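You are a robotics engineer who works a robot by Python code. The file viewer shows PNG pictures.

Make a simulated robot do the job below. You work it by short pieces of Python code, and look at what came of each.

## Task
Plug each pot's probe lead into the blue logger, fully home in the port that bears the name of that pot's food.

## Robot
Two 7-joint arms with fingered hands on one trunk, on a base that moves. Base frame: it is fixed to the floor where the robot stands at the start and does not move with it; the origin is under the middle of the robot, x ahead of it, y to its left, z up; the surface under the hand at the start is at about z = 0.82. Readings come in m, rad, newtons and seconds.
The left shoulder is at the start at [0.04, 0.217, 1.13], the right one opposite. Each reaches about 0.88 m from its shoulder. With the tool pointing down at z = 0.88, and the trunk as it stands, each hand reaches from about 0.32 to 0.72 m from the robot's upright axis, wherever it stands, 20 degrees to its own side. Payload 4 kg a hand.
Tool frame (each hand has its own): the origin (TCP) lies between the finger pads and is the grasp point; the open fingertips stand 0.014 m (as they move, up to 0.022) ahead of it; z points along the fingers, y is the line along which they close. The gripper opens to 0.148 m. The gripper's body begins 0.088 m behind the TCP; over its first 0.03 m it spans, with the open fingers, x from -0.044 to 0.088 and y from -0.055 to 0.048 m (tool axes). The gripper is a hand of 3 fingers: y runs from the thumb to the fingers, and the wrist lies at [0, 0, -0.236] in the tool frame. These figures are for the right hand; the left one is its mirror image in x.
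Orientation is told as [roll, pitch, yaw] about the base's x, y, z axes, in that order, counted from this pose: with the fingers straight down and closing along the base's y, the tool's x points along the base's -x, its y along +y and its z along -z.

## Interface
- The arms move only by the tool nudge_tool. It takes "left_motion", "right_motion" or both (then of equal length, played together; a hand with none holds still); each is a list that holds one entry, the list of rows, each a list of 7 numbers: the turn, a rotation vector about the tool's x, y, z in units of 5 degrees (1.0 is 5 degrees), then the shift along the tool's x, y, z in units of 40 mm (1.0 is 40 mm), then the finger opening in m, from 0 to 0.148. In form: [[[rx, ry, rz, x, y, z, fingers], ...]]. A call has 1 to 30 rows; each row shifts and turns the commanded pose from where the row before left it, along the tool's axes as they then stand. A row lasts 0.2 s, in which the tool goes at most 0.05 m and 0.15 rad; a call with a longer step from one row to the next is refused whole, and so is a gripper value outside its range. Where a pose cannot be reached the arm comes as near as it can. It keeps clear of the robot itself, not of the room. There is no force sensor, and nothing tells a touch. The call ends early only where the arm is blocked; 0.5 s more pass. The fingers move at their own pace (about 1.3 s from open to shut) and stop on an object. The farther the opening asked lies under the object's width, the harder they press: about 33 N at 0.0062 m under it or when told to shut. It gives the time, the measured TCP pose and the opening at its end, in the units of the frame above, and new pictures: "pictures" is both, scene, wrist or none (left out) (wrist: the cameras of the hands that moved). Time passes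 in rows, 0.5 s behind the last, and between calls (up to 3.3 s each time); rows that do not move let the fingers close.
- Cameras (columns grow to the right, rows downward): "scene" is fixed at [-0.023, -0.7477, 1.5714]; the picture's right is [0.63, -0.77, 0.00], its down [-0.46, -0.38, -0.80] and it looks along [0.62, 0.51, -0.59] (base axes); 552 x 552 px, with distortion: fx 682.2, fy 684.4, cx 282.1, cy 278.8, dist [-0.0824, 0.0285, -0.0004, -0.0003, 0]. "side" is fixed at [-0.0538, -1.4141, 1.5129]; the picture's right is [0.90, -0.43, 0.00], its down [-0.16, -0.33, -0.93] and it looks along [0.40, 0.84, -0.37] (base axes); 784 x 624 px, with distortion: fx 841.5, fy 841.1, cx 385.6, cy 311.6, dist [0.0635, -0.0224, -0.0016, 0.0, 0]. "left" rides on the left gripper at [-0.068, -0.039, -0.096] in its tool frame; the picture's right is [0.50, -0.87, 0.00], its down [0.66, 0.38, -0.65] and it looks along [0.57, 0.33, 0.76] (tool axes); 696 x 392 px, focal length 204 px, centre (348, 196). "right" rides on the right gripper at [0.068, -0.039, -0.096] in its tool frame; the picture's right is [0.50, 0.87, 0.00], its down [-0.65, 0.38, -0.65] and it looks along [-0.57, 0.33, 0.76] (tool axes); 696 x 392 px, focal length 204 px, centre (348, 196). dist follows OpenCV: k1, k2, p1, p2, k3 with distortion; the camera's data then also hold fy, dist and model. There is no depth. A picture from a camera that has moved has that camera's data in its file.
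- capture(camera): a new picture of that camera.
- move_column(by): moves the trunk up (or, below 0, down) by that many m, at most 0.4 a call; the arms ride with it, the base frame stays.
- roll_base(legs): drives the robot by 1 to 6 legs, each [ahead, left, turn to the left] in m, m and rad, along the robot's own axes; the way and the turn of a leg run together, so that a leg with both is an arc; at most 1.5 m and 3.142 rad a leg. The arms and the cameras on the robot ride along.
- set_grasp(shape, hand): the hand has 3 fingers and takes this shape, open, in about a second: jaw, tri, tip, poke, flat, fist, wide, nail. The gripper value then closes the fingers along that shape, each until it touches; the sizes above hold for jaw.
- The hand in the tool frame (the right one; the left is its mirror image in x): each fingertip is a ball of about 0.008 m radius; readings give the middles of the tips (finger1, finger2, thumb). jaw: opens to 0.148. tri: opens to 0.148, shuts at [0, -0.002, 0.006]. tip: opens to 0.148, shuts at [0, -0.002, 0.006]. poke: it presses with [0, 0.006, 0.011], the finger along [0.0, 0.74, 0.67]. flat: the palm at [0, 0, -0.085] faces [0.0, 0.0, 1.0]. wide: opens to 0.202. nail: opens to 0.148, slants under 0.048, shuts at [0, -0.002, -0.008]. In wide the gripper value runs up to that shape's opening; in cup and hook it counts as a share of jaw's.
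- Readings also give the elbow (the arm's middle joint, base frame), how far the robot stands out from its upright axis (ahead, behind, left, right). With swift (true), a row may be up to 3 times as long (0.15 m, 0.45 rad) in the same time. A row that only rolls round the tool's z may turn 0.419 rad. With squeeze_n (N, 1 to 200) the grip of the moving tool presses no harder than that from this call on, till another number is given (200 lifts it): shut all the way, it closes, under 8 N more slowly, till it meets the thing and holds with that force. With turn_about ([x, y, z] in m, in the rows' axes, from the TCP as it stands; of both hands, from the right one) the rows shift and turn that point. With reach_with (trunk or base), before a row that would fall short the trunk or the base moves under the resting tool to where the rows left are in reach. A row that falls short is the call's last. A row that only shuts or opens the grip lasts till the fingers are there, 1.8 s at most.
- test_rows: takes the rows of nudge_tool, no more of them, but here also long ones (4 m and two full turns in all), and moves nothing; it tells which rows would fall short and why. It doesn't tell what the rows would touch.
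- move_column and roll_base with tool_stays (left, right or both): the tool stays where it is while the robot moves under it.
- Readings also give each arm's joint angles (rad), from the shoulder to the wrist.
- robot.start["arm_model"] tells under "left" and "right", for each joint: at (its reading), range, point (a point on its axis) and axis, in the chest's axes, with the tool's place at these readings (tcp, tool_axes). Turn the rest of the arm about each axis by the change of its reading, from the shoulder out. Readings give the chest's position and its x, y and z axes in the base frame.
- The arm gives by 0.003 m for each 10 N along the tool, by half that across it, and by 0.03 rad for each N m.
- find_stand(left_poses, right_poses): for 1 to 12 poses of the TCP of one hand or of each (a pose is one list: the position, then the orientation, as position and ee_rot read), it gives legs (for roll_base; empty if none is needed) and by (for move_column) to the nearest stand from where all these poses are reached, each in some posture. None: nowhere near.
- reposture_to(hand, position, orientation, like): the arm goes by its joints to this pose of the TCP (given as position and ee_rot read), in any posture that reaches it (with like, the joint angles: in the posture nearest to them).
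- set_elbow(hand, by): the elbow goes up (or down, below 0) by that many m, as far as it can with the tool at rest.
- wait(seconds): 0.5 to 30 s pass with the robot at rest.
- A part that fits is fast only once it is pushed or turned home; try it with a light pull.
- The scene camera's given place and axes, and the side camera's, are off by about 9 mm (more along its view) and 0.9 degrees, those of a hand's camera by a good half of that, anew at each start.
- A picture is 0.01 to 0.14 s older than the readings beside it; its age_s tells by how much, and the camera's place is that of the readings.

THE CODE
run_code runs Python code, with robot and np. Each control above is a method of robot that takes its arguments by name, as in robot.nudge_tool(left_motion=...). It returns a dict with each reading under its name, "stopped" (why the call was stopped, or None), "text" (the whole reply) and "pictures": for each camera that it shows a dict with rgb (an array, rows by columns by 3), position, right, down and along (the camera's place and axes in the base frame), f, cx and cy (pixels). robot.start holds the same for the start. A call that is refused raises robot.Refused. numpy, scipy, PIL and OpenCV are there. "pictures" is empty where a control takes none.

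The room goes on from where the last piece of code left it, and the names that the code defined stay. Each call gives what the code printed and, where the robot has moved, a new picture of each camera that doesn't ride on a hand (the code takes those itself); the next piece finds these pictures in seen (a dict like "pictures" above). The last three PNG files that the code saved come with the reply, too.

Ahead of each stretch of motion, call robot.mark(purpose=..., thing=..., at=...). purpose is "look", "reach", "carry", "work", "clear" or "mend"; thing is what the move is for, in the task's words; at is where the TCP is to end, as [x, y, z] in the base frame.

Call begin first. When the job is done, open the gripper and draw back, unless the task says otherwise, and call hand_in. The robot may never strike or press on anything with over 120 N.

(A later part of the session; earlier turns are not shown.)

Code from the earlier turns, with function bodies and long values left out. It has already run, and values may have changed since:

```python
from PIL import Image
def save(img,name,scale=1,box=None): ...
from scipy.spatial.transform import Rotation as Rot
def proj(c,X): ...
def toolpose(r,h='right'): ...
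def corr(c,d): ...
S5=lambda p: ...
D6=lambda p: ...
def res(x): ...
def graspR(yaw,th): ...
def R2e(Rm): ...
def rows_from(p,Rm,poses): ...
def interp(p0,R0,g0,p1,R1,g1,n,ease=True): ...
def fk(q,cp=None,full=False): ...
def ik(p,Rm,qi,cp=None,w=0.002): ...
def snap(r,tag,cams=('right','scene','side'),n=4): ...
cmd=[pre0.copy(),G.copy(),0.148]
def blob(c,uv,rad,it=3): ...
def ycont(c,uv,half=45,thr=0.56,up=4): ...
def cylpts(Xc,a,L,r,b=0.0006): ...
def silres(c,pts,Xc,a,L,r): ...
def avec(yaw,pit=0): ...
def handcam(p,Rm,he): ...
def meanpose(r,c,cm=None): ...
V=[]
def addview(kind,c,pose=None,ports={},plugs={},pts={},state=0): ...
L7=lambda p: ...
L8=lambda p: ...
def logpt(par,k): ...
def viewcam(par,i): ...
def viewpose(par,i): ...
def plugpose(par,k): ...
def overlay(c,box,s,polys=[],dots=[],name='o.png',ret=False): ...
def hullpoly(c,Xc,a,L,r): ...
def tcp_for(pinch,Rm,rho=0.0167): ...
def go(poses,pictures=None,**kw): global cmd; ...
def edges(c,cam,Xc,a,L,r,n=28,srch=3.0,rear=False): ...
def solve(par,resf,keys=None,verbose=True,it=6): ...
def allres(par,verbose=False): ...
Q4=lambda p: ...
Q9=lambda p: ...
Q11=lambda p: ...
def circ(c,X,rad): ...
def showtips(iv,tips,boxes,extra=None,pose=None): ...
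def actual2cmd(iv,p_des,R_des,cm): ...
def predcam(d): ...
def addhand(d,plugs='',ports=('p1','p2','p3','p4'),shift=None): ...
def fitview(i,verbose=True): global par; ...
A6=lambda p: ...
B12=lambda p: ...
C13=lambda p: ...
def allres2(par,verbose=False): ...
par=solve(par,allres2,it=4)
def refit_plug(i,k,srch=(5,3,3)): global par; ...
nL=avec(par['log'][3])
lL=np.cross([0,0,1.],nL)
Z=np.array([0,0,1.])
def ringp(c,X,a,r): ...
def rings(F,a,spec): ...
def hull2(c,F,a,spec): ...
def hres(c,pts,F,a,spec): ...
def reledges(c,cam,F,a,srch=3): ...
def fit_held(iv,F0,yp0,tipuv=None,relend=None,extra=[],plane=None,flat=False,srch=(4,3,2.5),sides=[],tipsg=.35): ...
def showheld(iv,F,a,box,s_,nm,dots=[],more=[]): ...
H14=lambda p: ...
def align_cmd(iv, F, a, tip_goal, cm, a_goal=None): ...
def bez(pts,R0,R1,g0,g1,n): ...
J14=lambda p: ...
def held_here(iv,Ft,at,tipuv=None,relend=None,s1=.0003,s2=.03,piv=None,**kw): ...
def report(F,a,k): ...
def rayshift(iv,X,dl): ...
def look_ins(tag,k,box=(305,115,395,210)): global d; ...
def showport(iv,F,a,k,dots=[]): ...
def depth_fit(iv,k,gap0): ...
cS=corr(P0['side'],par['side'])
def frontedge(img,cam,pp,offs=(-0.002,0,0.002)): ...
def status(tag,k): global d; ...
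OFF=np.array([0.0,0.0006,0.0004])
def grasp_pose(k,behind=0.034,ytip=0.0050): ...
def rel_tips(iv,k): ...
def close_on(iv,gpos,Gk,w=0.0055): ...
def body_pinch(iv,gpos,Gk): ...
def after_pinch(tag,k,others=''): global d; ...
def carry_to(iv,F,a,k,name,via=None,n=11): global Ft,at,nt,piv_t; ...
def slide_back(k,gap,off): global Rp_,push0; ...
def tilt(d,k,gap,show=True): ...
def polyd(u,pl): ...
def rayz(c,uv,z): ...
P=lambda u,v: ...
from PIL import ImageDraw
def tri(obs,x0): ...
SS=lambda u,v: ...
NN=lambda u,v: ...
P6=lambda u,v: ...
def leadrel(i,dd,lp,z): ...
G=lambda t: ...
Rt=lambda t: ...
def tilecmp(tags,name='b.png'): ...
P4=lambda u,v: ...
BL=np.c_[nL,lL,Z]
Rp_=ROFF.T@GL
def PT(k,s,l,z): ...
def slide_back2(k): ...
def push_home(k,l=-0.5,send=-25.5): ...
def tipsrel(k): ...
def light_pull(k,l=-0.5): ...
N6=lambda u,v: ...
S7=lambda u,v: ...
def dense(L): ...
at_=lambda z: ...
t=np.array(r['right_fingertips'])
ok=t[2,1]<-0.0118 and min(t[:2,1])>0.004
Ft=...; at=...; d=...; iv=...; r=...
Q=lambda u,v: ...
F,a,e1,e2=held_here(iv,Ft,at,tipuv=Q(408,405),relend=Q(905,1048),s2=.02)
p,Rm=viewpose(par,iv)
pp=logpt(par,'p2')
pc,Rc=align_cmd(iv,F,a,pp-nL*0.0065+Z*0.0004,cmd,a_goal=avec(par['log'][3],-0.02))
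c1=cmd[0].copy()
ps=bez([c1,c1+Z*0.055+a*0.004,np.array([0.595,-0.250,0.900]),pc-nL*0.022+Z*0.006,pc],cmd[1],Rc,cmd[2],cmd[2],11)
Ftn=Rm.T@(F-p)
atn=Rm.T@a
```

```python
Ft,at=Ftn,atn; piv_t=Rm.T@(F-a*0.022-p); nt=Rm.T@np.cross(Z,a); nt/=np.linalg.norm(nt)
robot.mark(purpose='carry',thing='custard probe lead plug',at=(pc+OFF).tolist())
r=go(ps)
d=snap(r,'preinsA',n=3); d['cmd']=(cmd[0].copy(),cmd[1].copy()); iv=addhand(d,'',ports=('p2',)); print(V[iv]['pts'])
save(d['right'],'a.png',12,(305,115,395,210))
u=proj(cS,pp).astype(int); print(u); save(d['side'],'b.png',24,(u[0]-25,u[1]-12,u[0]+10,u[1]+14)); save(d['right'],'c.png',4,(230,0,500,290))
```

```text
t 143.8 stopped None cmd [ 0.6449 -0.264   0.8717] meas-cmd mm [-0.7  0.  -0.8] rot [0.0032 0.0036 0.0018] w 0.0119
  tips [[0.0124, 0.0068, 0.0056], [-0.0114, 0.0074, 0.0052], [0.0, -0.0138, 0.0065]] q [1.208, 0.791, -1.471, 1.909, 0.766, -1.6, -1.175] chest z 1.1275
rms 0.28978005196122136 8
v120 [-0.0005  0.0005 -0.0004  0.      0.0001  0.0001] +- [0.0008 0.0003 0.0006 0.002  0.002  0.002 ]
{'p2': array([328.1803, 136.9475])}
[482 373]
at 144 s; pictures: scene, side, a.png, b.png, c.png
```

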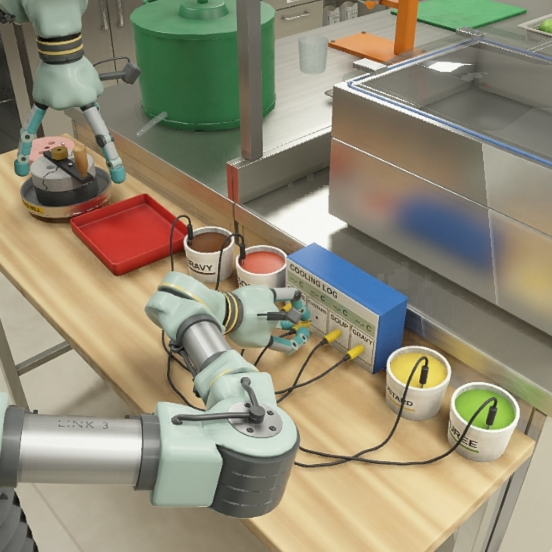

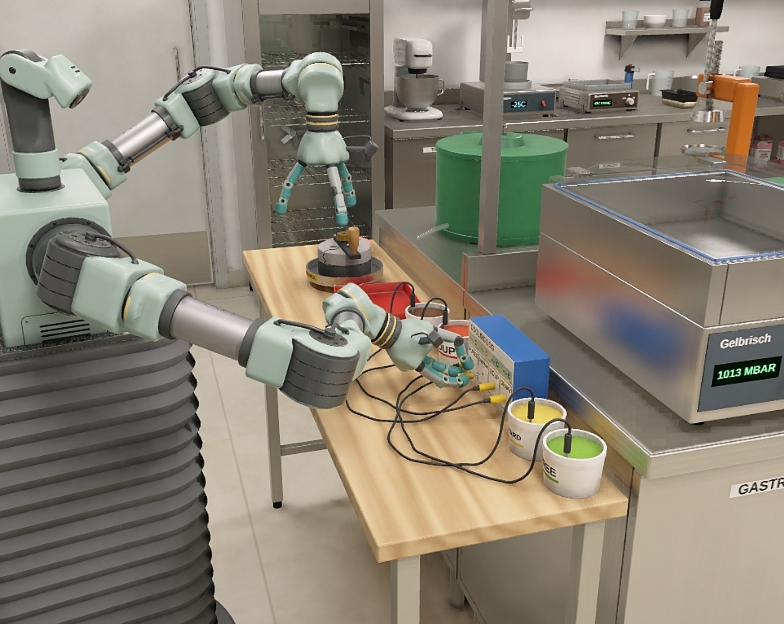

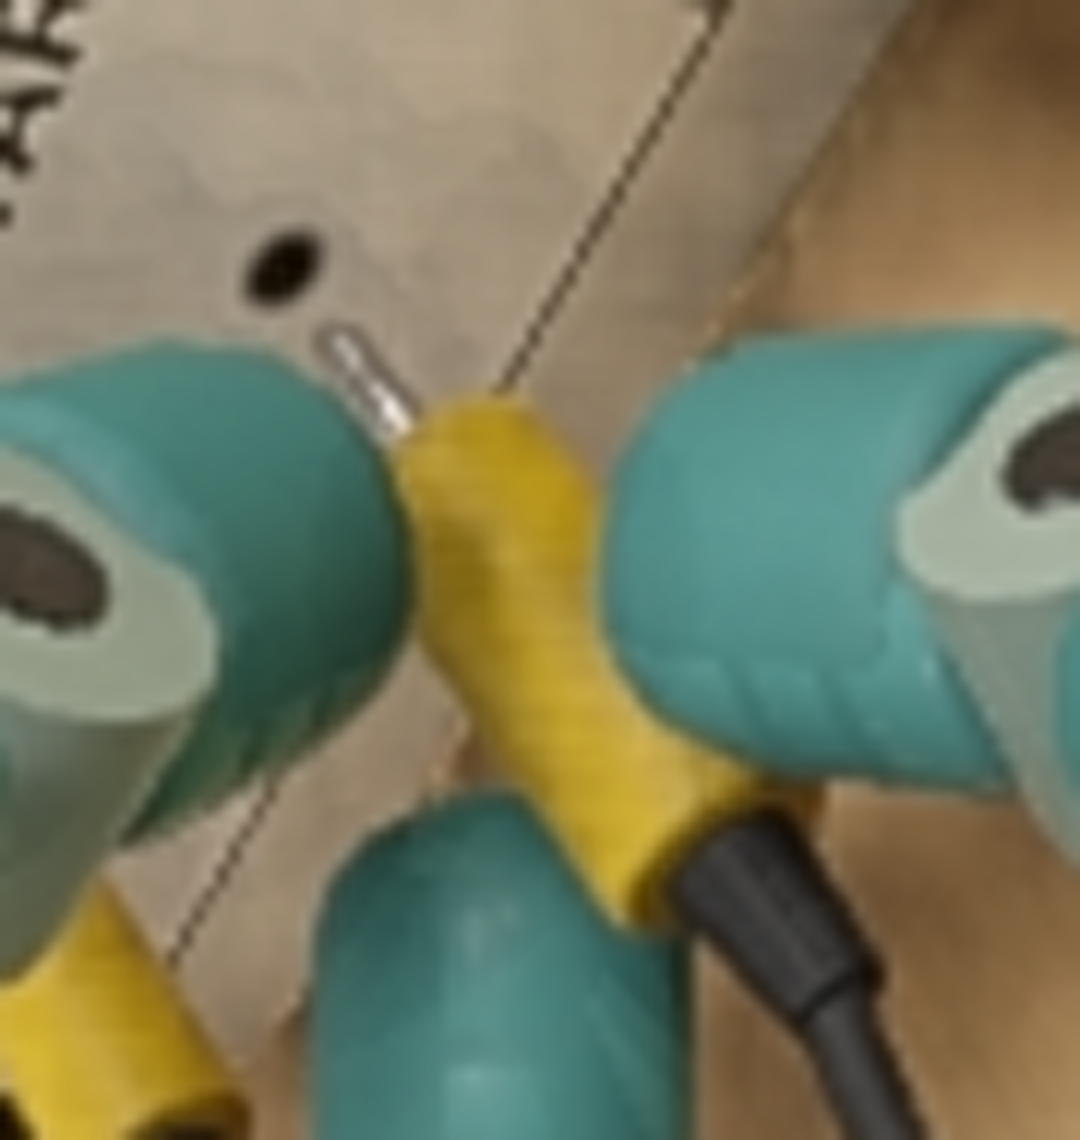

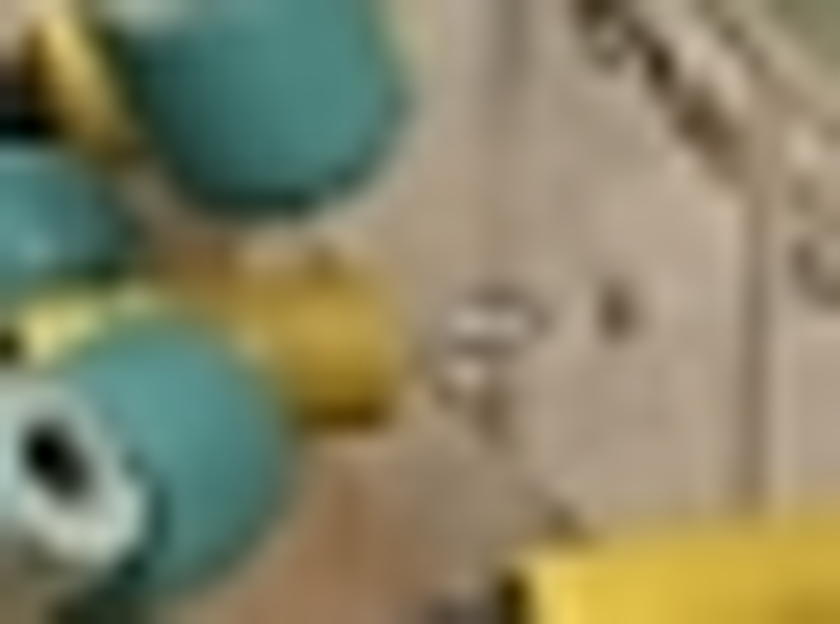

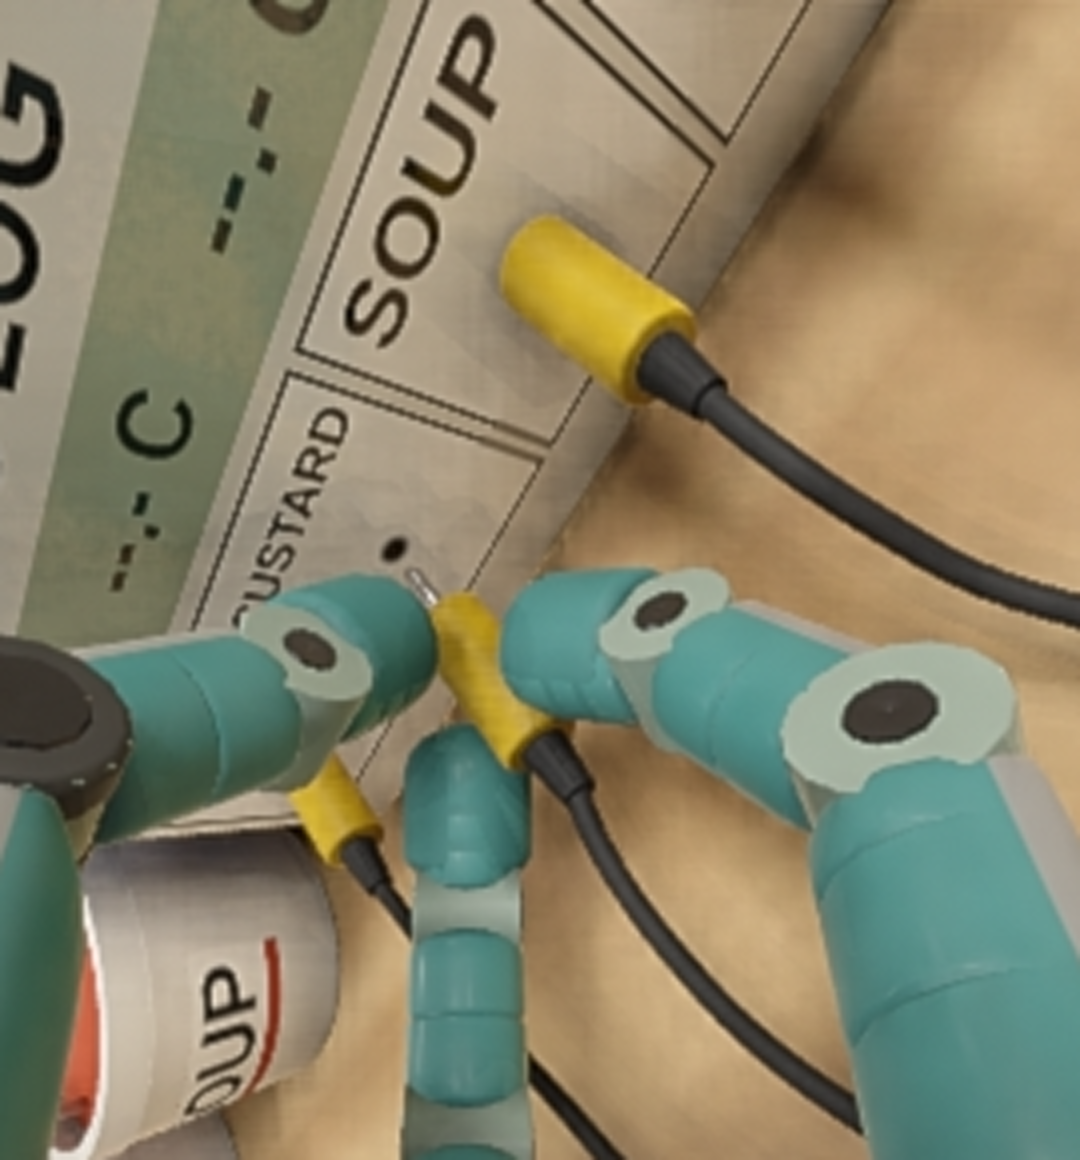

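```python
Q=lambda u,v:np.array([305+u/12-.5,115+v/12-.5])
F,a,e1,e2=held_here(iv,Ft,at,tipuv=Q(330,330),relend=Q(835,985),s2=.02); report(F,a,'p2'); showport(iv,F,a,'p2',[e1,e2])
p,Rm=viewpose(par,iv); print('tool',Rm.T@(F-p),Rm.T@a,'before',Ft,at)
```

```text
F [ 0.6667 -0.2686  0.8602] yaw,pitch deg [-9.8244 -0.4889] sd [0.4051 0.2037 0.4073 0.448  0.646 ] n 10 9 rms 0.5267983685404756
tip-port (in,left,up) mm [-6.5936 -0.3106  0.8483] axis dev deg (left,up) [-0.5176 -0.4889]
tool [ 0.0001 -0.0036  0.0261] [-0.0486 -0.5481  0.835 ] before [-0.0003 -0.0025  0.0264] [-0.0642 -0.5359  0.8419]
at 144 s; pictures: a.png, c.png, b.png
```

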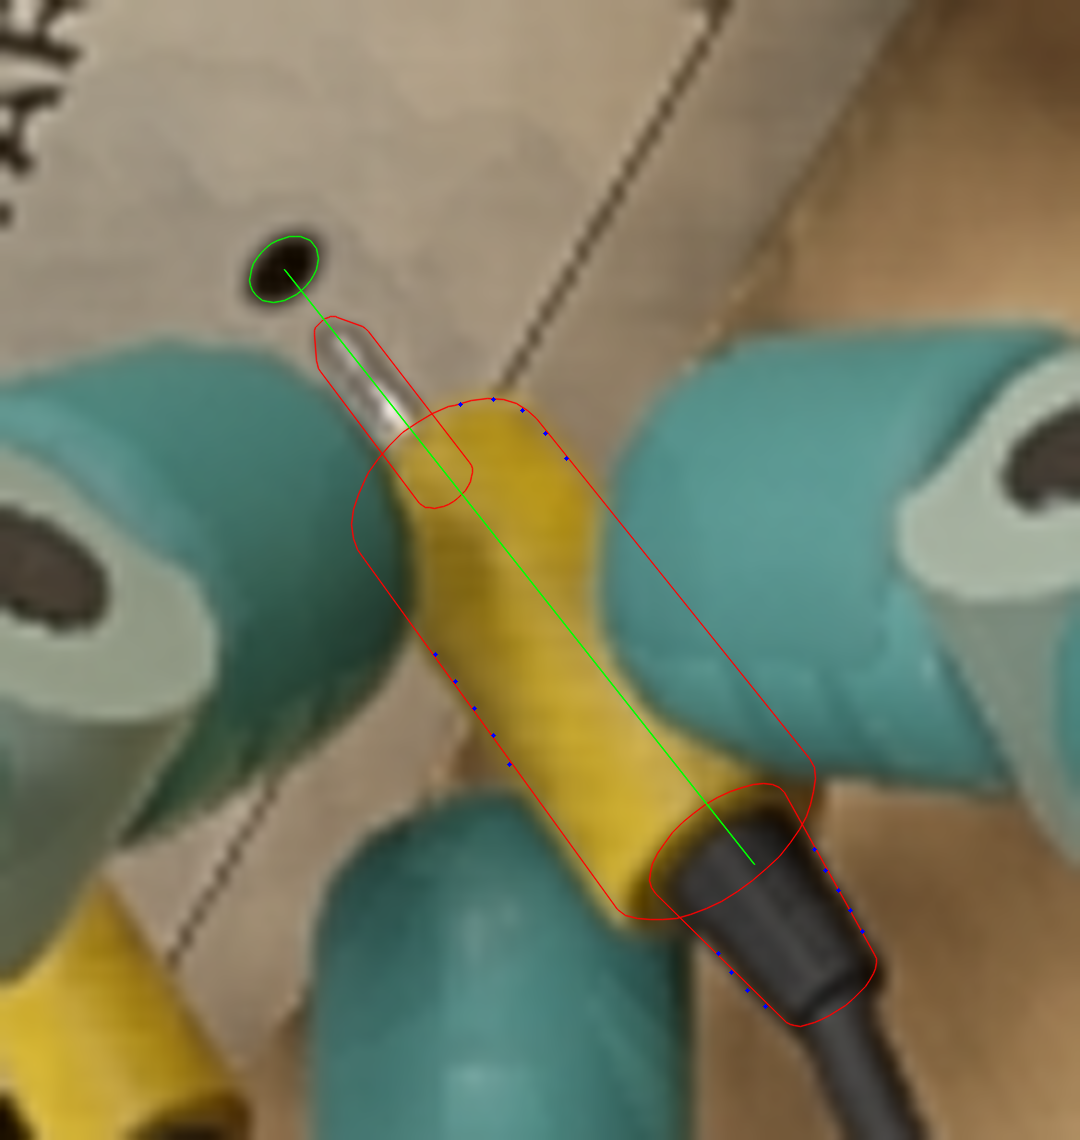

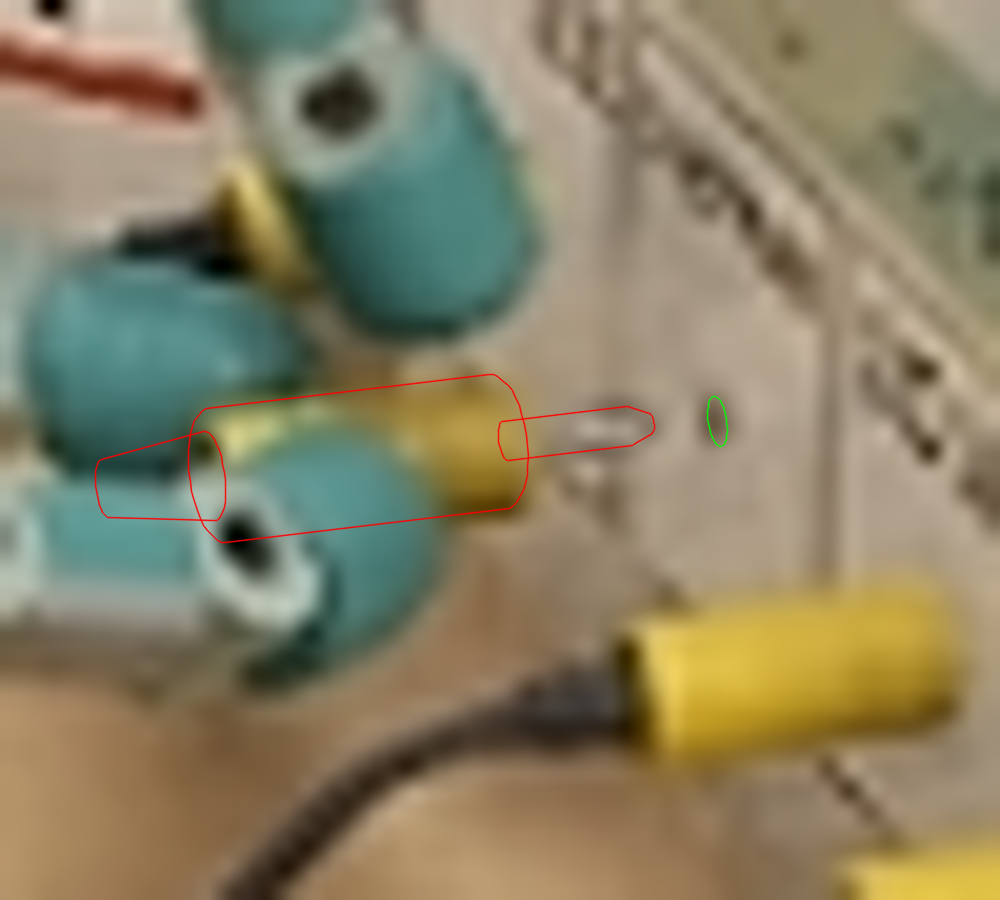

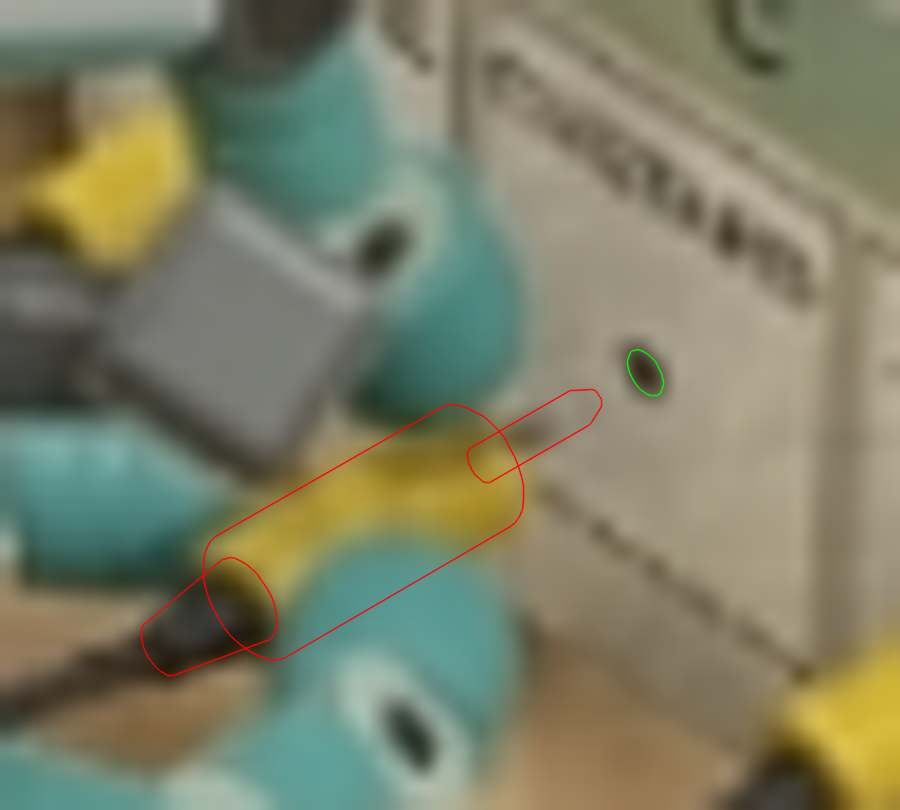

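```python
ins0,Rc=align_cmd(iv,rayshift(iv,F,0.0006),a,pp,cmd); g=cmd[2]
robot.mark(purpose='work',thing='custard probe lead plug',at=(ins0+nL*0.0105+OFF).tolist())
r=go([(ins0+nL*s,Rc,g) for s in (-0.0045,-0.0024,-0.0004,0.0018,0.0041,0.0064,0.0086,0.0105)])
status('ins1A','p2'); tipsrel('p2')
```

```text
t 146.1 stopped None cmd [ 0.6613 -0.267   0.871 ] meas-cmd mm [-3.3  0.6  0.7] rot [0.0046 0.0028 0.0019] w 0.0119
  tips [[0.0116, 0.0078, 0.0063], [-0.0129, 0.0077, 0.0055], [0.0, -0.0138, 0.0065]] q [1.227, 0.78, -1.496, 1.848, 0.738, -1.522, -1.208] chest z 1.13
side [-7.6 -7.4 -7.1] scene [-8.3 -7.9 -7.6] meas-cmd [-3.4513  1.2343  1.471 ]
tips [[-29.0, -10.0, 3.3], [-28.4, 14.6, 3.7], [-16.4, 1.1, 21.2]]
at 146 s; pictures: scene, side, b.png, a.png
```

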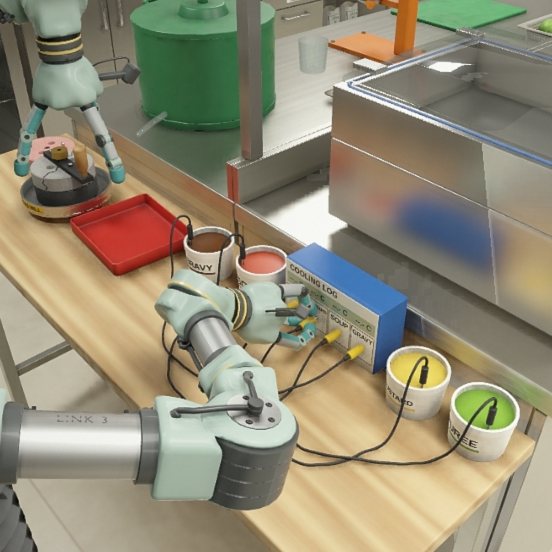

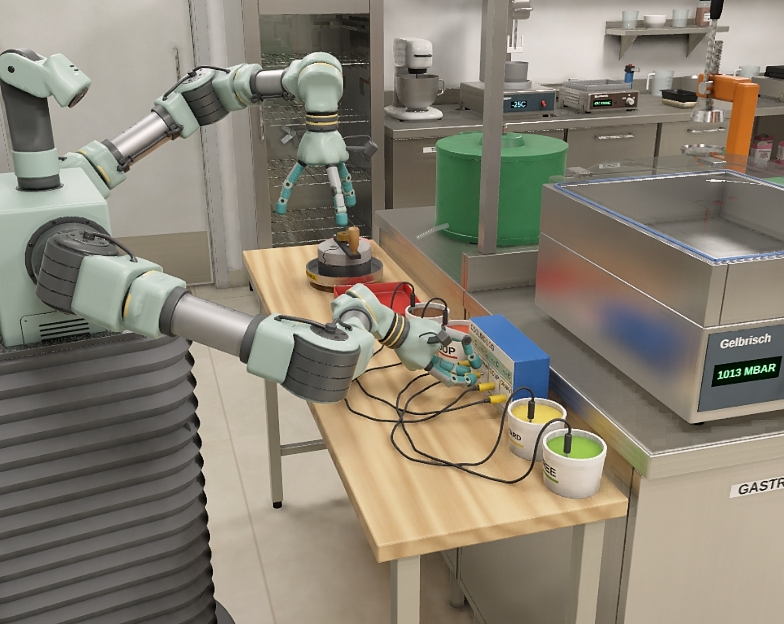

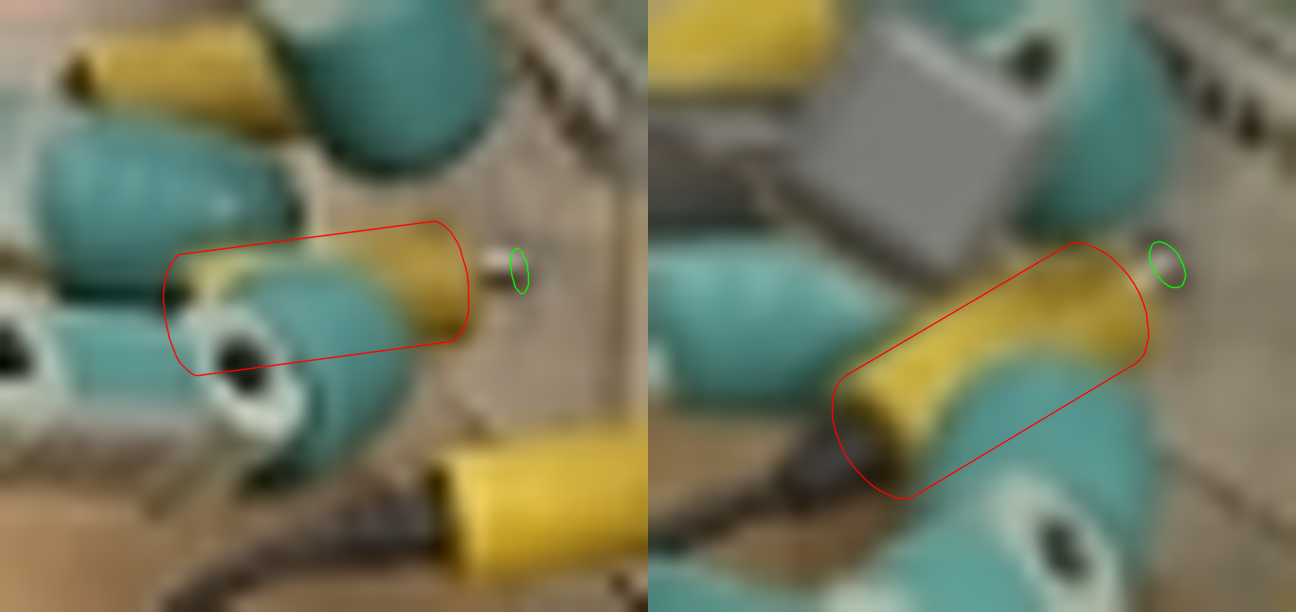

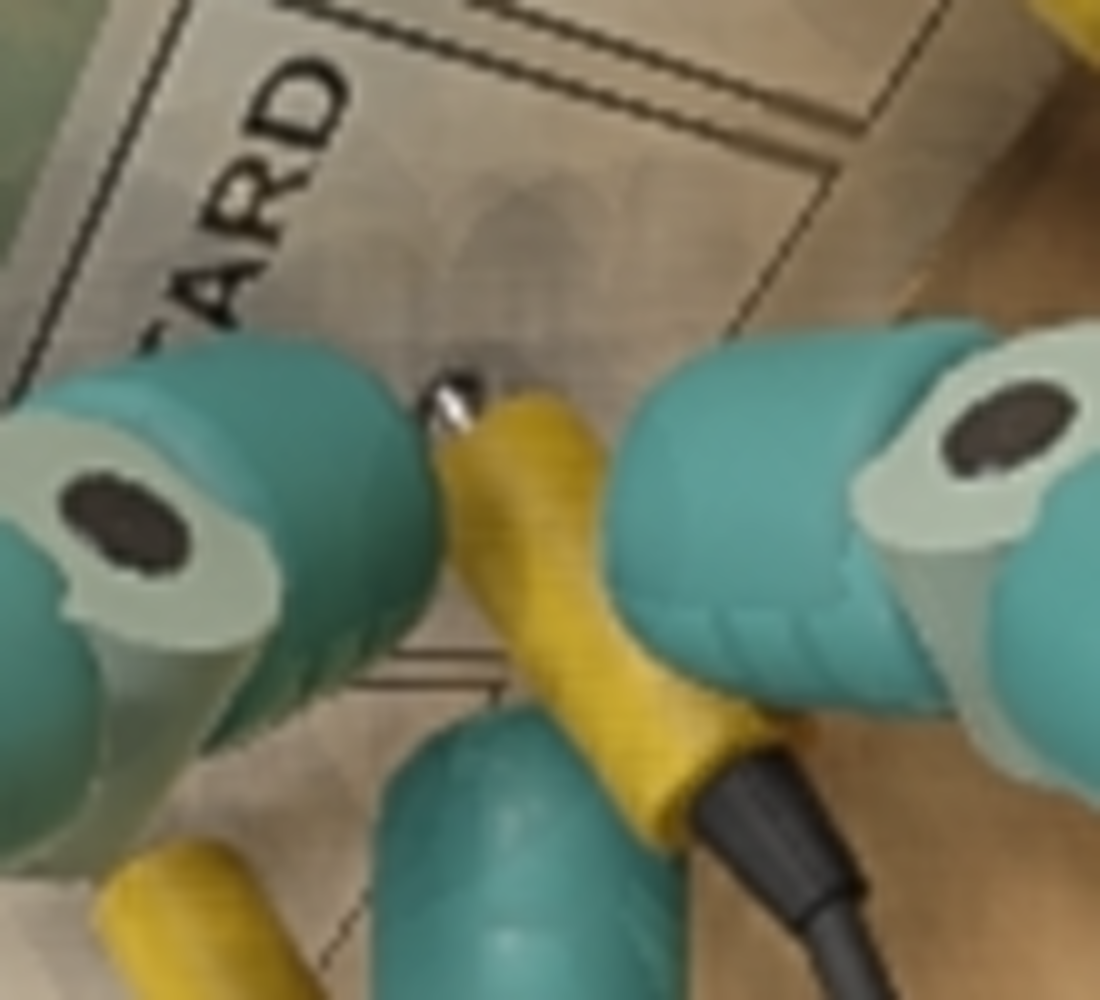

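```python
k='p2'
robot.mark(purpose='work',thing='custard probe lead plug',at=(PT(k,-34,0,12)).tolist())
s0,l0,z0=(cmd[0]-logpt(par,k))@BL*1e3; R0=cmd[1].copy(); print(s0,l0,z0)
rv=Rot.from_matrix(R0.T@Rp_).as_rotvec(); Rt=lambda t:R0@Rot.from_rotvec(rv*t).as_matrix()
s1=s0-2.8; m=lambda t:(s1+(-50-s1)*t,l0*(1-t)-0.7*t,z0+(9.6-z0)*t)
r=go([(PT(k,s1,l0,z0),R0,0.019),(PT(k,*m(.2)),Rt(.2),0.019),(PT(k,*m(.55)),Rt(.55),0.019),(PT(k,*m(.87)),Rt(.9),0.019),(PT(k,*m(1)),Rp_,0.012),(PT(k,-50,-0.7,9.4),Rp_,0.0048),(PT(k,-49,-0.7,9.3),Rp_,0.0048),(PT(k,-47.5,-0.7,9.3),Rp_,0.0048),(PT(k,-46,-0.7,9.3),Rp_,0.0048)],squeeze_n=2)
status('backA',k); tipsrel(k)
```

```text
-25.9750087743218 0.48940125411777446 11.780310243226344
t 149.2 stopped None cmd [ 0.6413 -0.2649  0.8685] meas-cmd mm [-0.3  1.   1.7] rot [-0.0053 -0.0017 -0.0055] w 0.0056
  tips [[0.0088, 0.0054, 0.0062], [-0.0092, 0.0049, 0.0056], [0.0003, -0.0102, 0.0057]] q [1.225, 0.824, -1.499, 1.92, 0.759, -1.511, -1.232] chest z 1.1296
side [-7.3 -7.  -6.8] scene [-7.5 -7.4 -7.3] meas-cmd [-1.2255  0.8447  1.8803]
tips [[-45.3, -8.7, 3.3], [-45.4, 9.3, 3.9], [-36.7, -0.2, 16.3]]
at 149 s; pictures: scene, side, b.png, a.png
```

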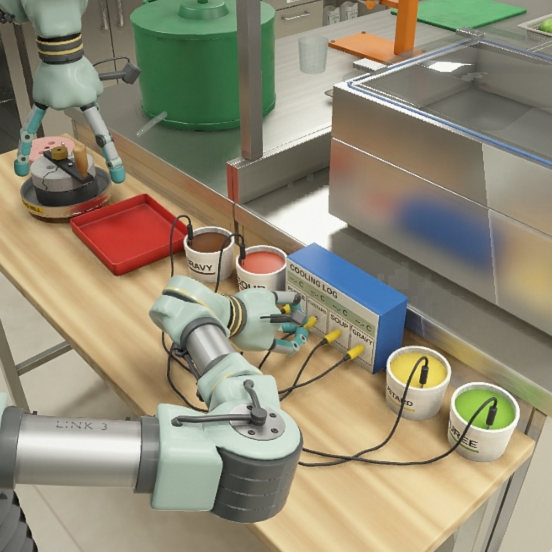

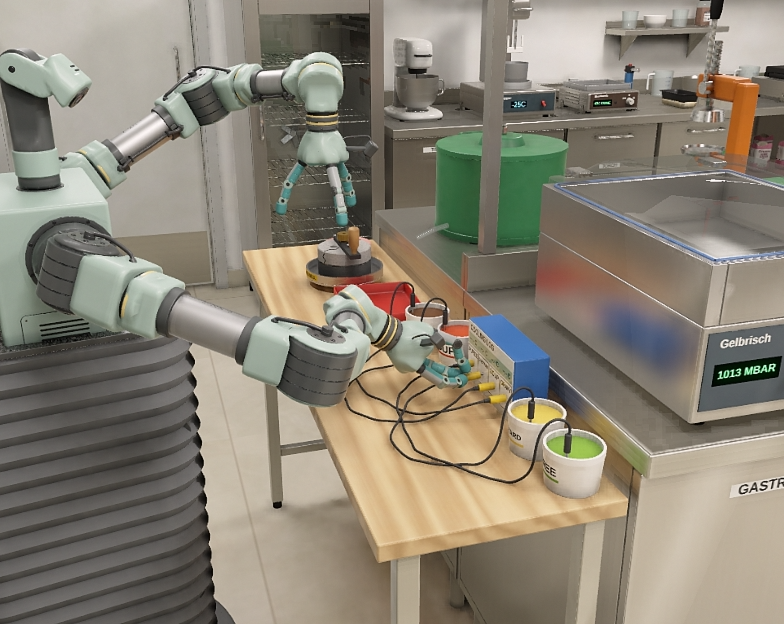

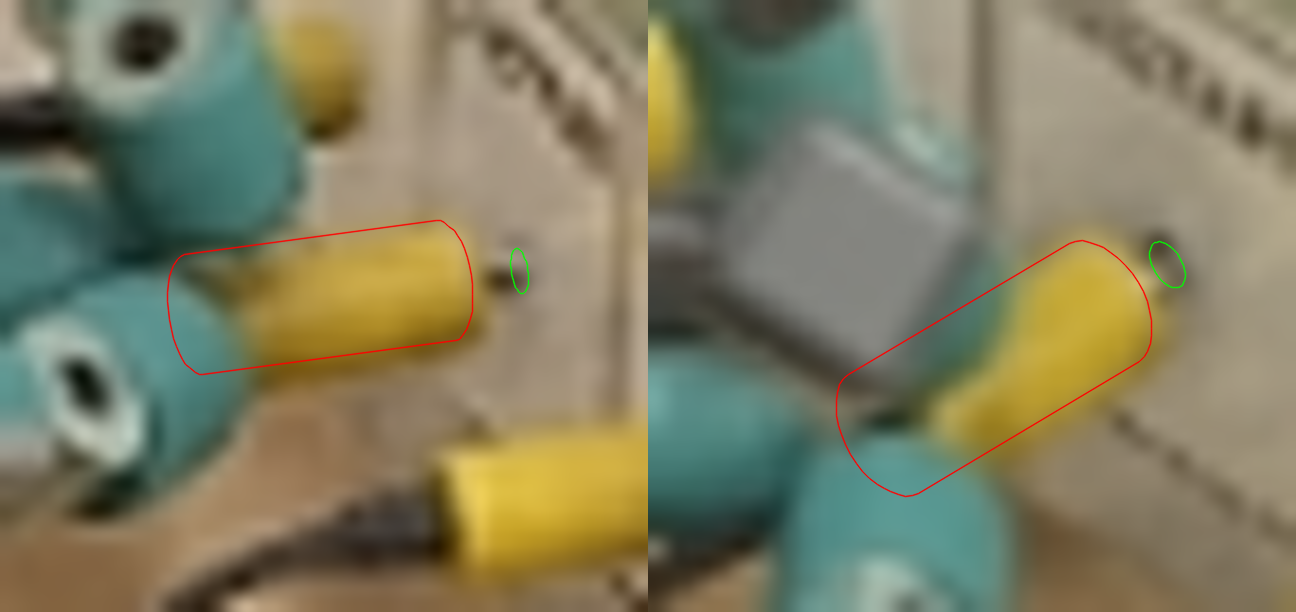

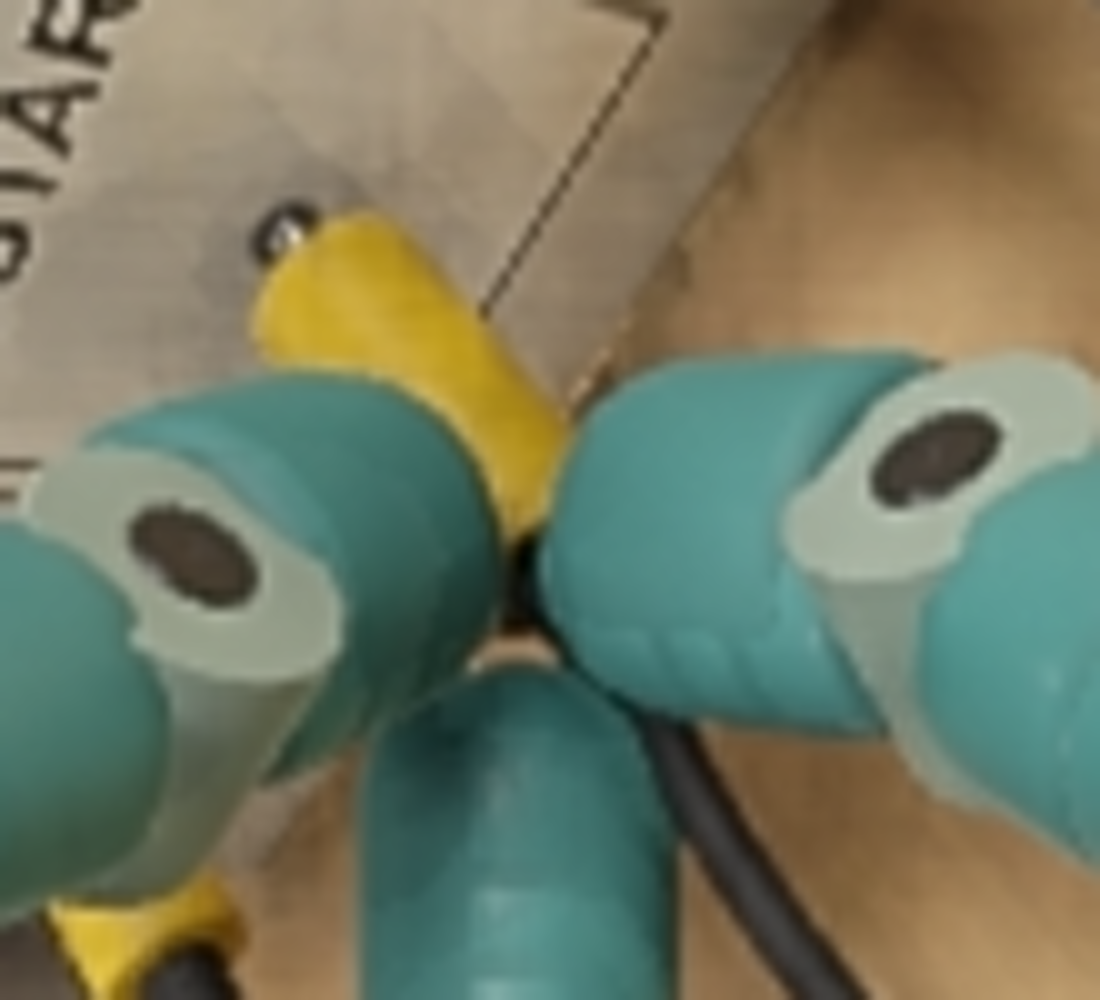

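```python
ss=[-43.5,-40.5,-37.5,-34.5,-31.8,-29.5,-27.5,-26]; zs=[8.3,8.4,8.8,9.3,9.9,10.5,11.0,11.3]
r=go([(PT(k,s,-0.7,z),Rp_,0.0048) for s,z in zip(ss,zs)],squeeze_n=200)
status('push1A',k); tipsrel(k)
```

```text
t 151.4 stopped None cmd [ 0.6611 -0.2682  0.8705] meas-cmd mm [-12.2   3.1  -0.1] rot [0.0046 0.016  0.0005] w 0.0061
  tips [[0.0102, 0.0076, 0.0059], [-0.0096, 0.0067, 0.0062], [0.0003, -0.0102, 0.0057]] q [1.241, 0.808, -1.501, 1.859, 0.784, -1.454, -1.285] chest z 1.1299
side [-0.5 -0.6 -0.7] scene [ 0.8  0.1 -0.1] meas-cmd [-11.2396   0.8597  -0.1144]
tips [[-36.9, -10.0, 1.6], [-36.1, 9.8, 2.1], [-26.7, -0.1, 16.1]]
at 152 s; pictures: scene, side, b.png, a.png
```

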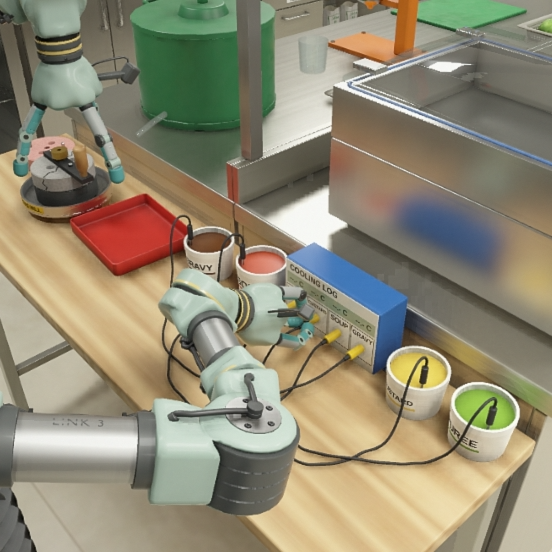

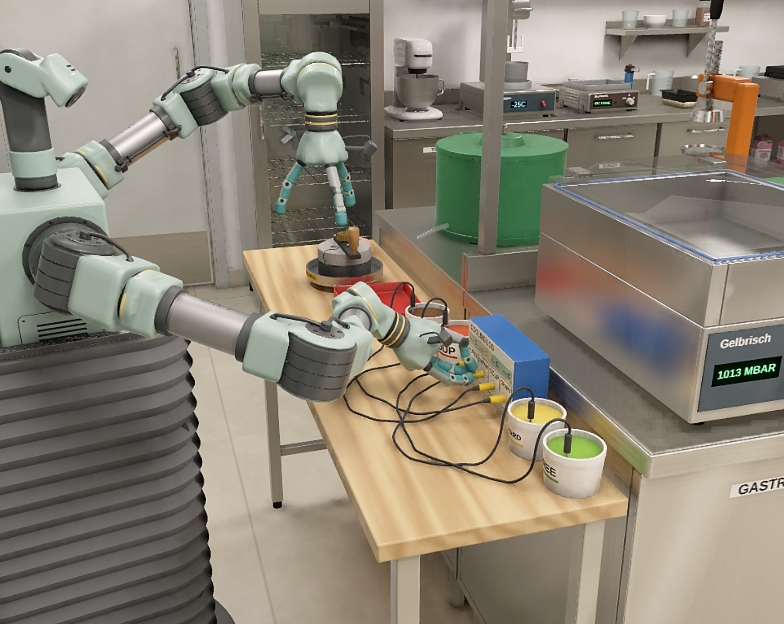

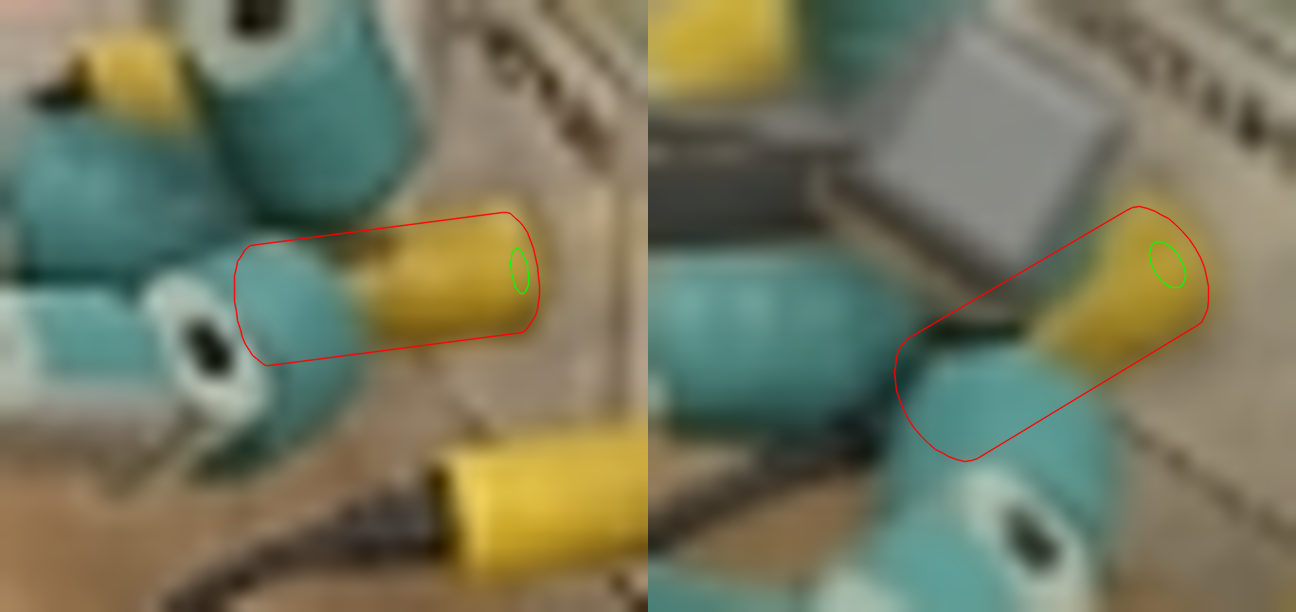

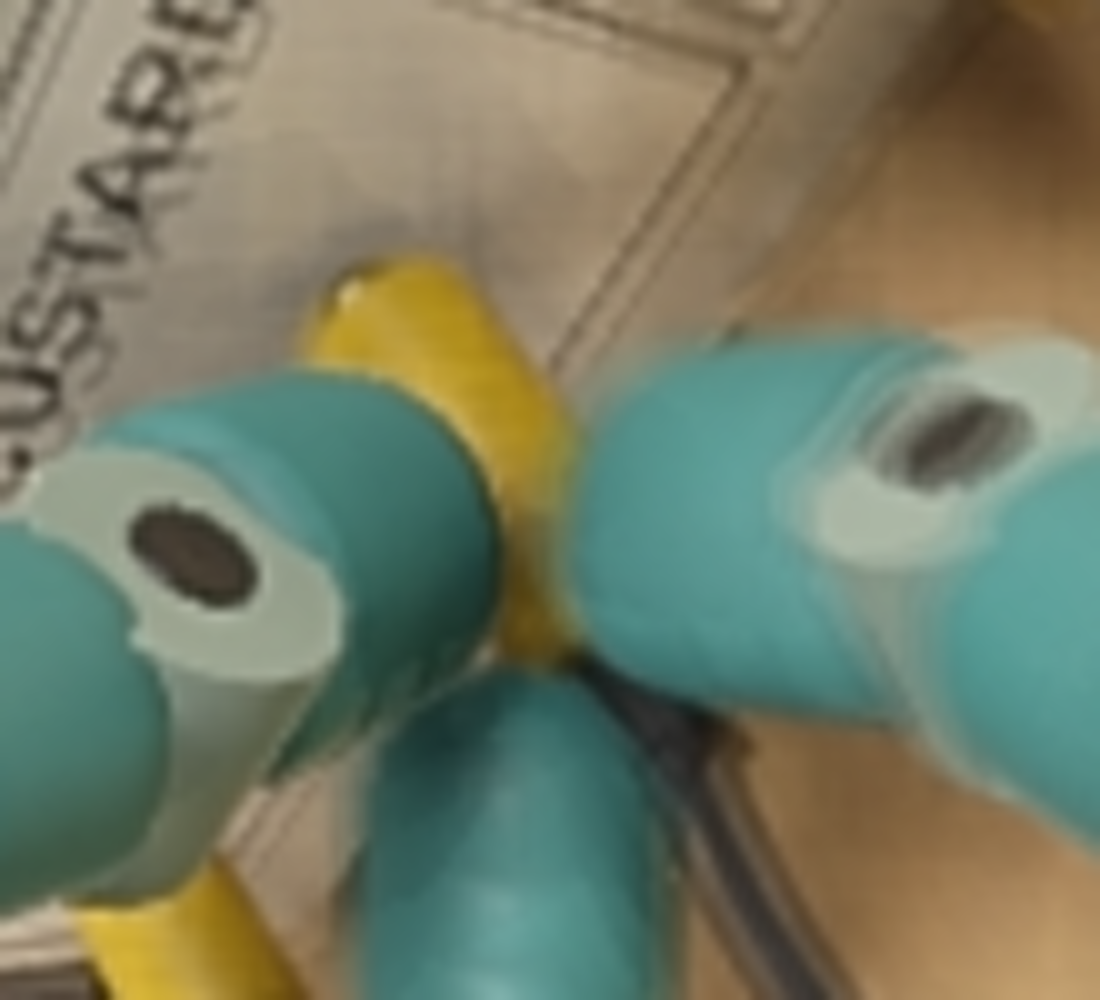

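```python
status('push2A',k)
tiles=[]
for tag in ['sweep1C','push1B','push2A']:
    dd=G(tag); im=Image.fromarray(np.clip(dd['right']['rgb'],0,255).astype(np.uint8)).crop((295,105,395,205)).resize((600,600),Image.BICUBIC); ImageDraw.Draw(im).text((4,4),tag,fill=(255,0,0)); tiles.append(np.array(im))
Image.fromarray(np.hstack(tiles)).save('c.png')
```

```text
side [-0.5 -0.6 -0.7] scene [ 0.9  0.2 -0.1] meas-cmd [-11.2396   0.8597  -0.1144]
at 152 s; pictures: b.png, a.png, c.png
```

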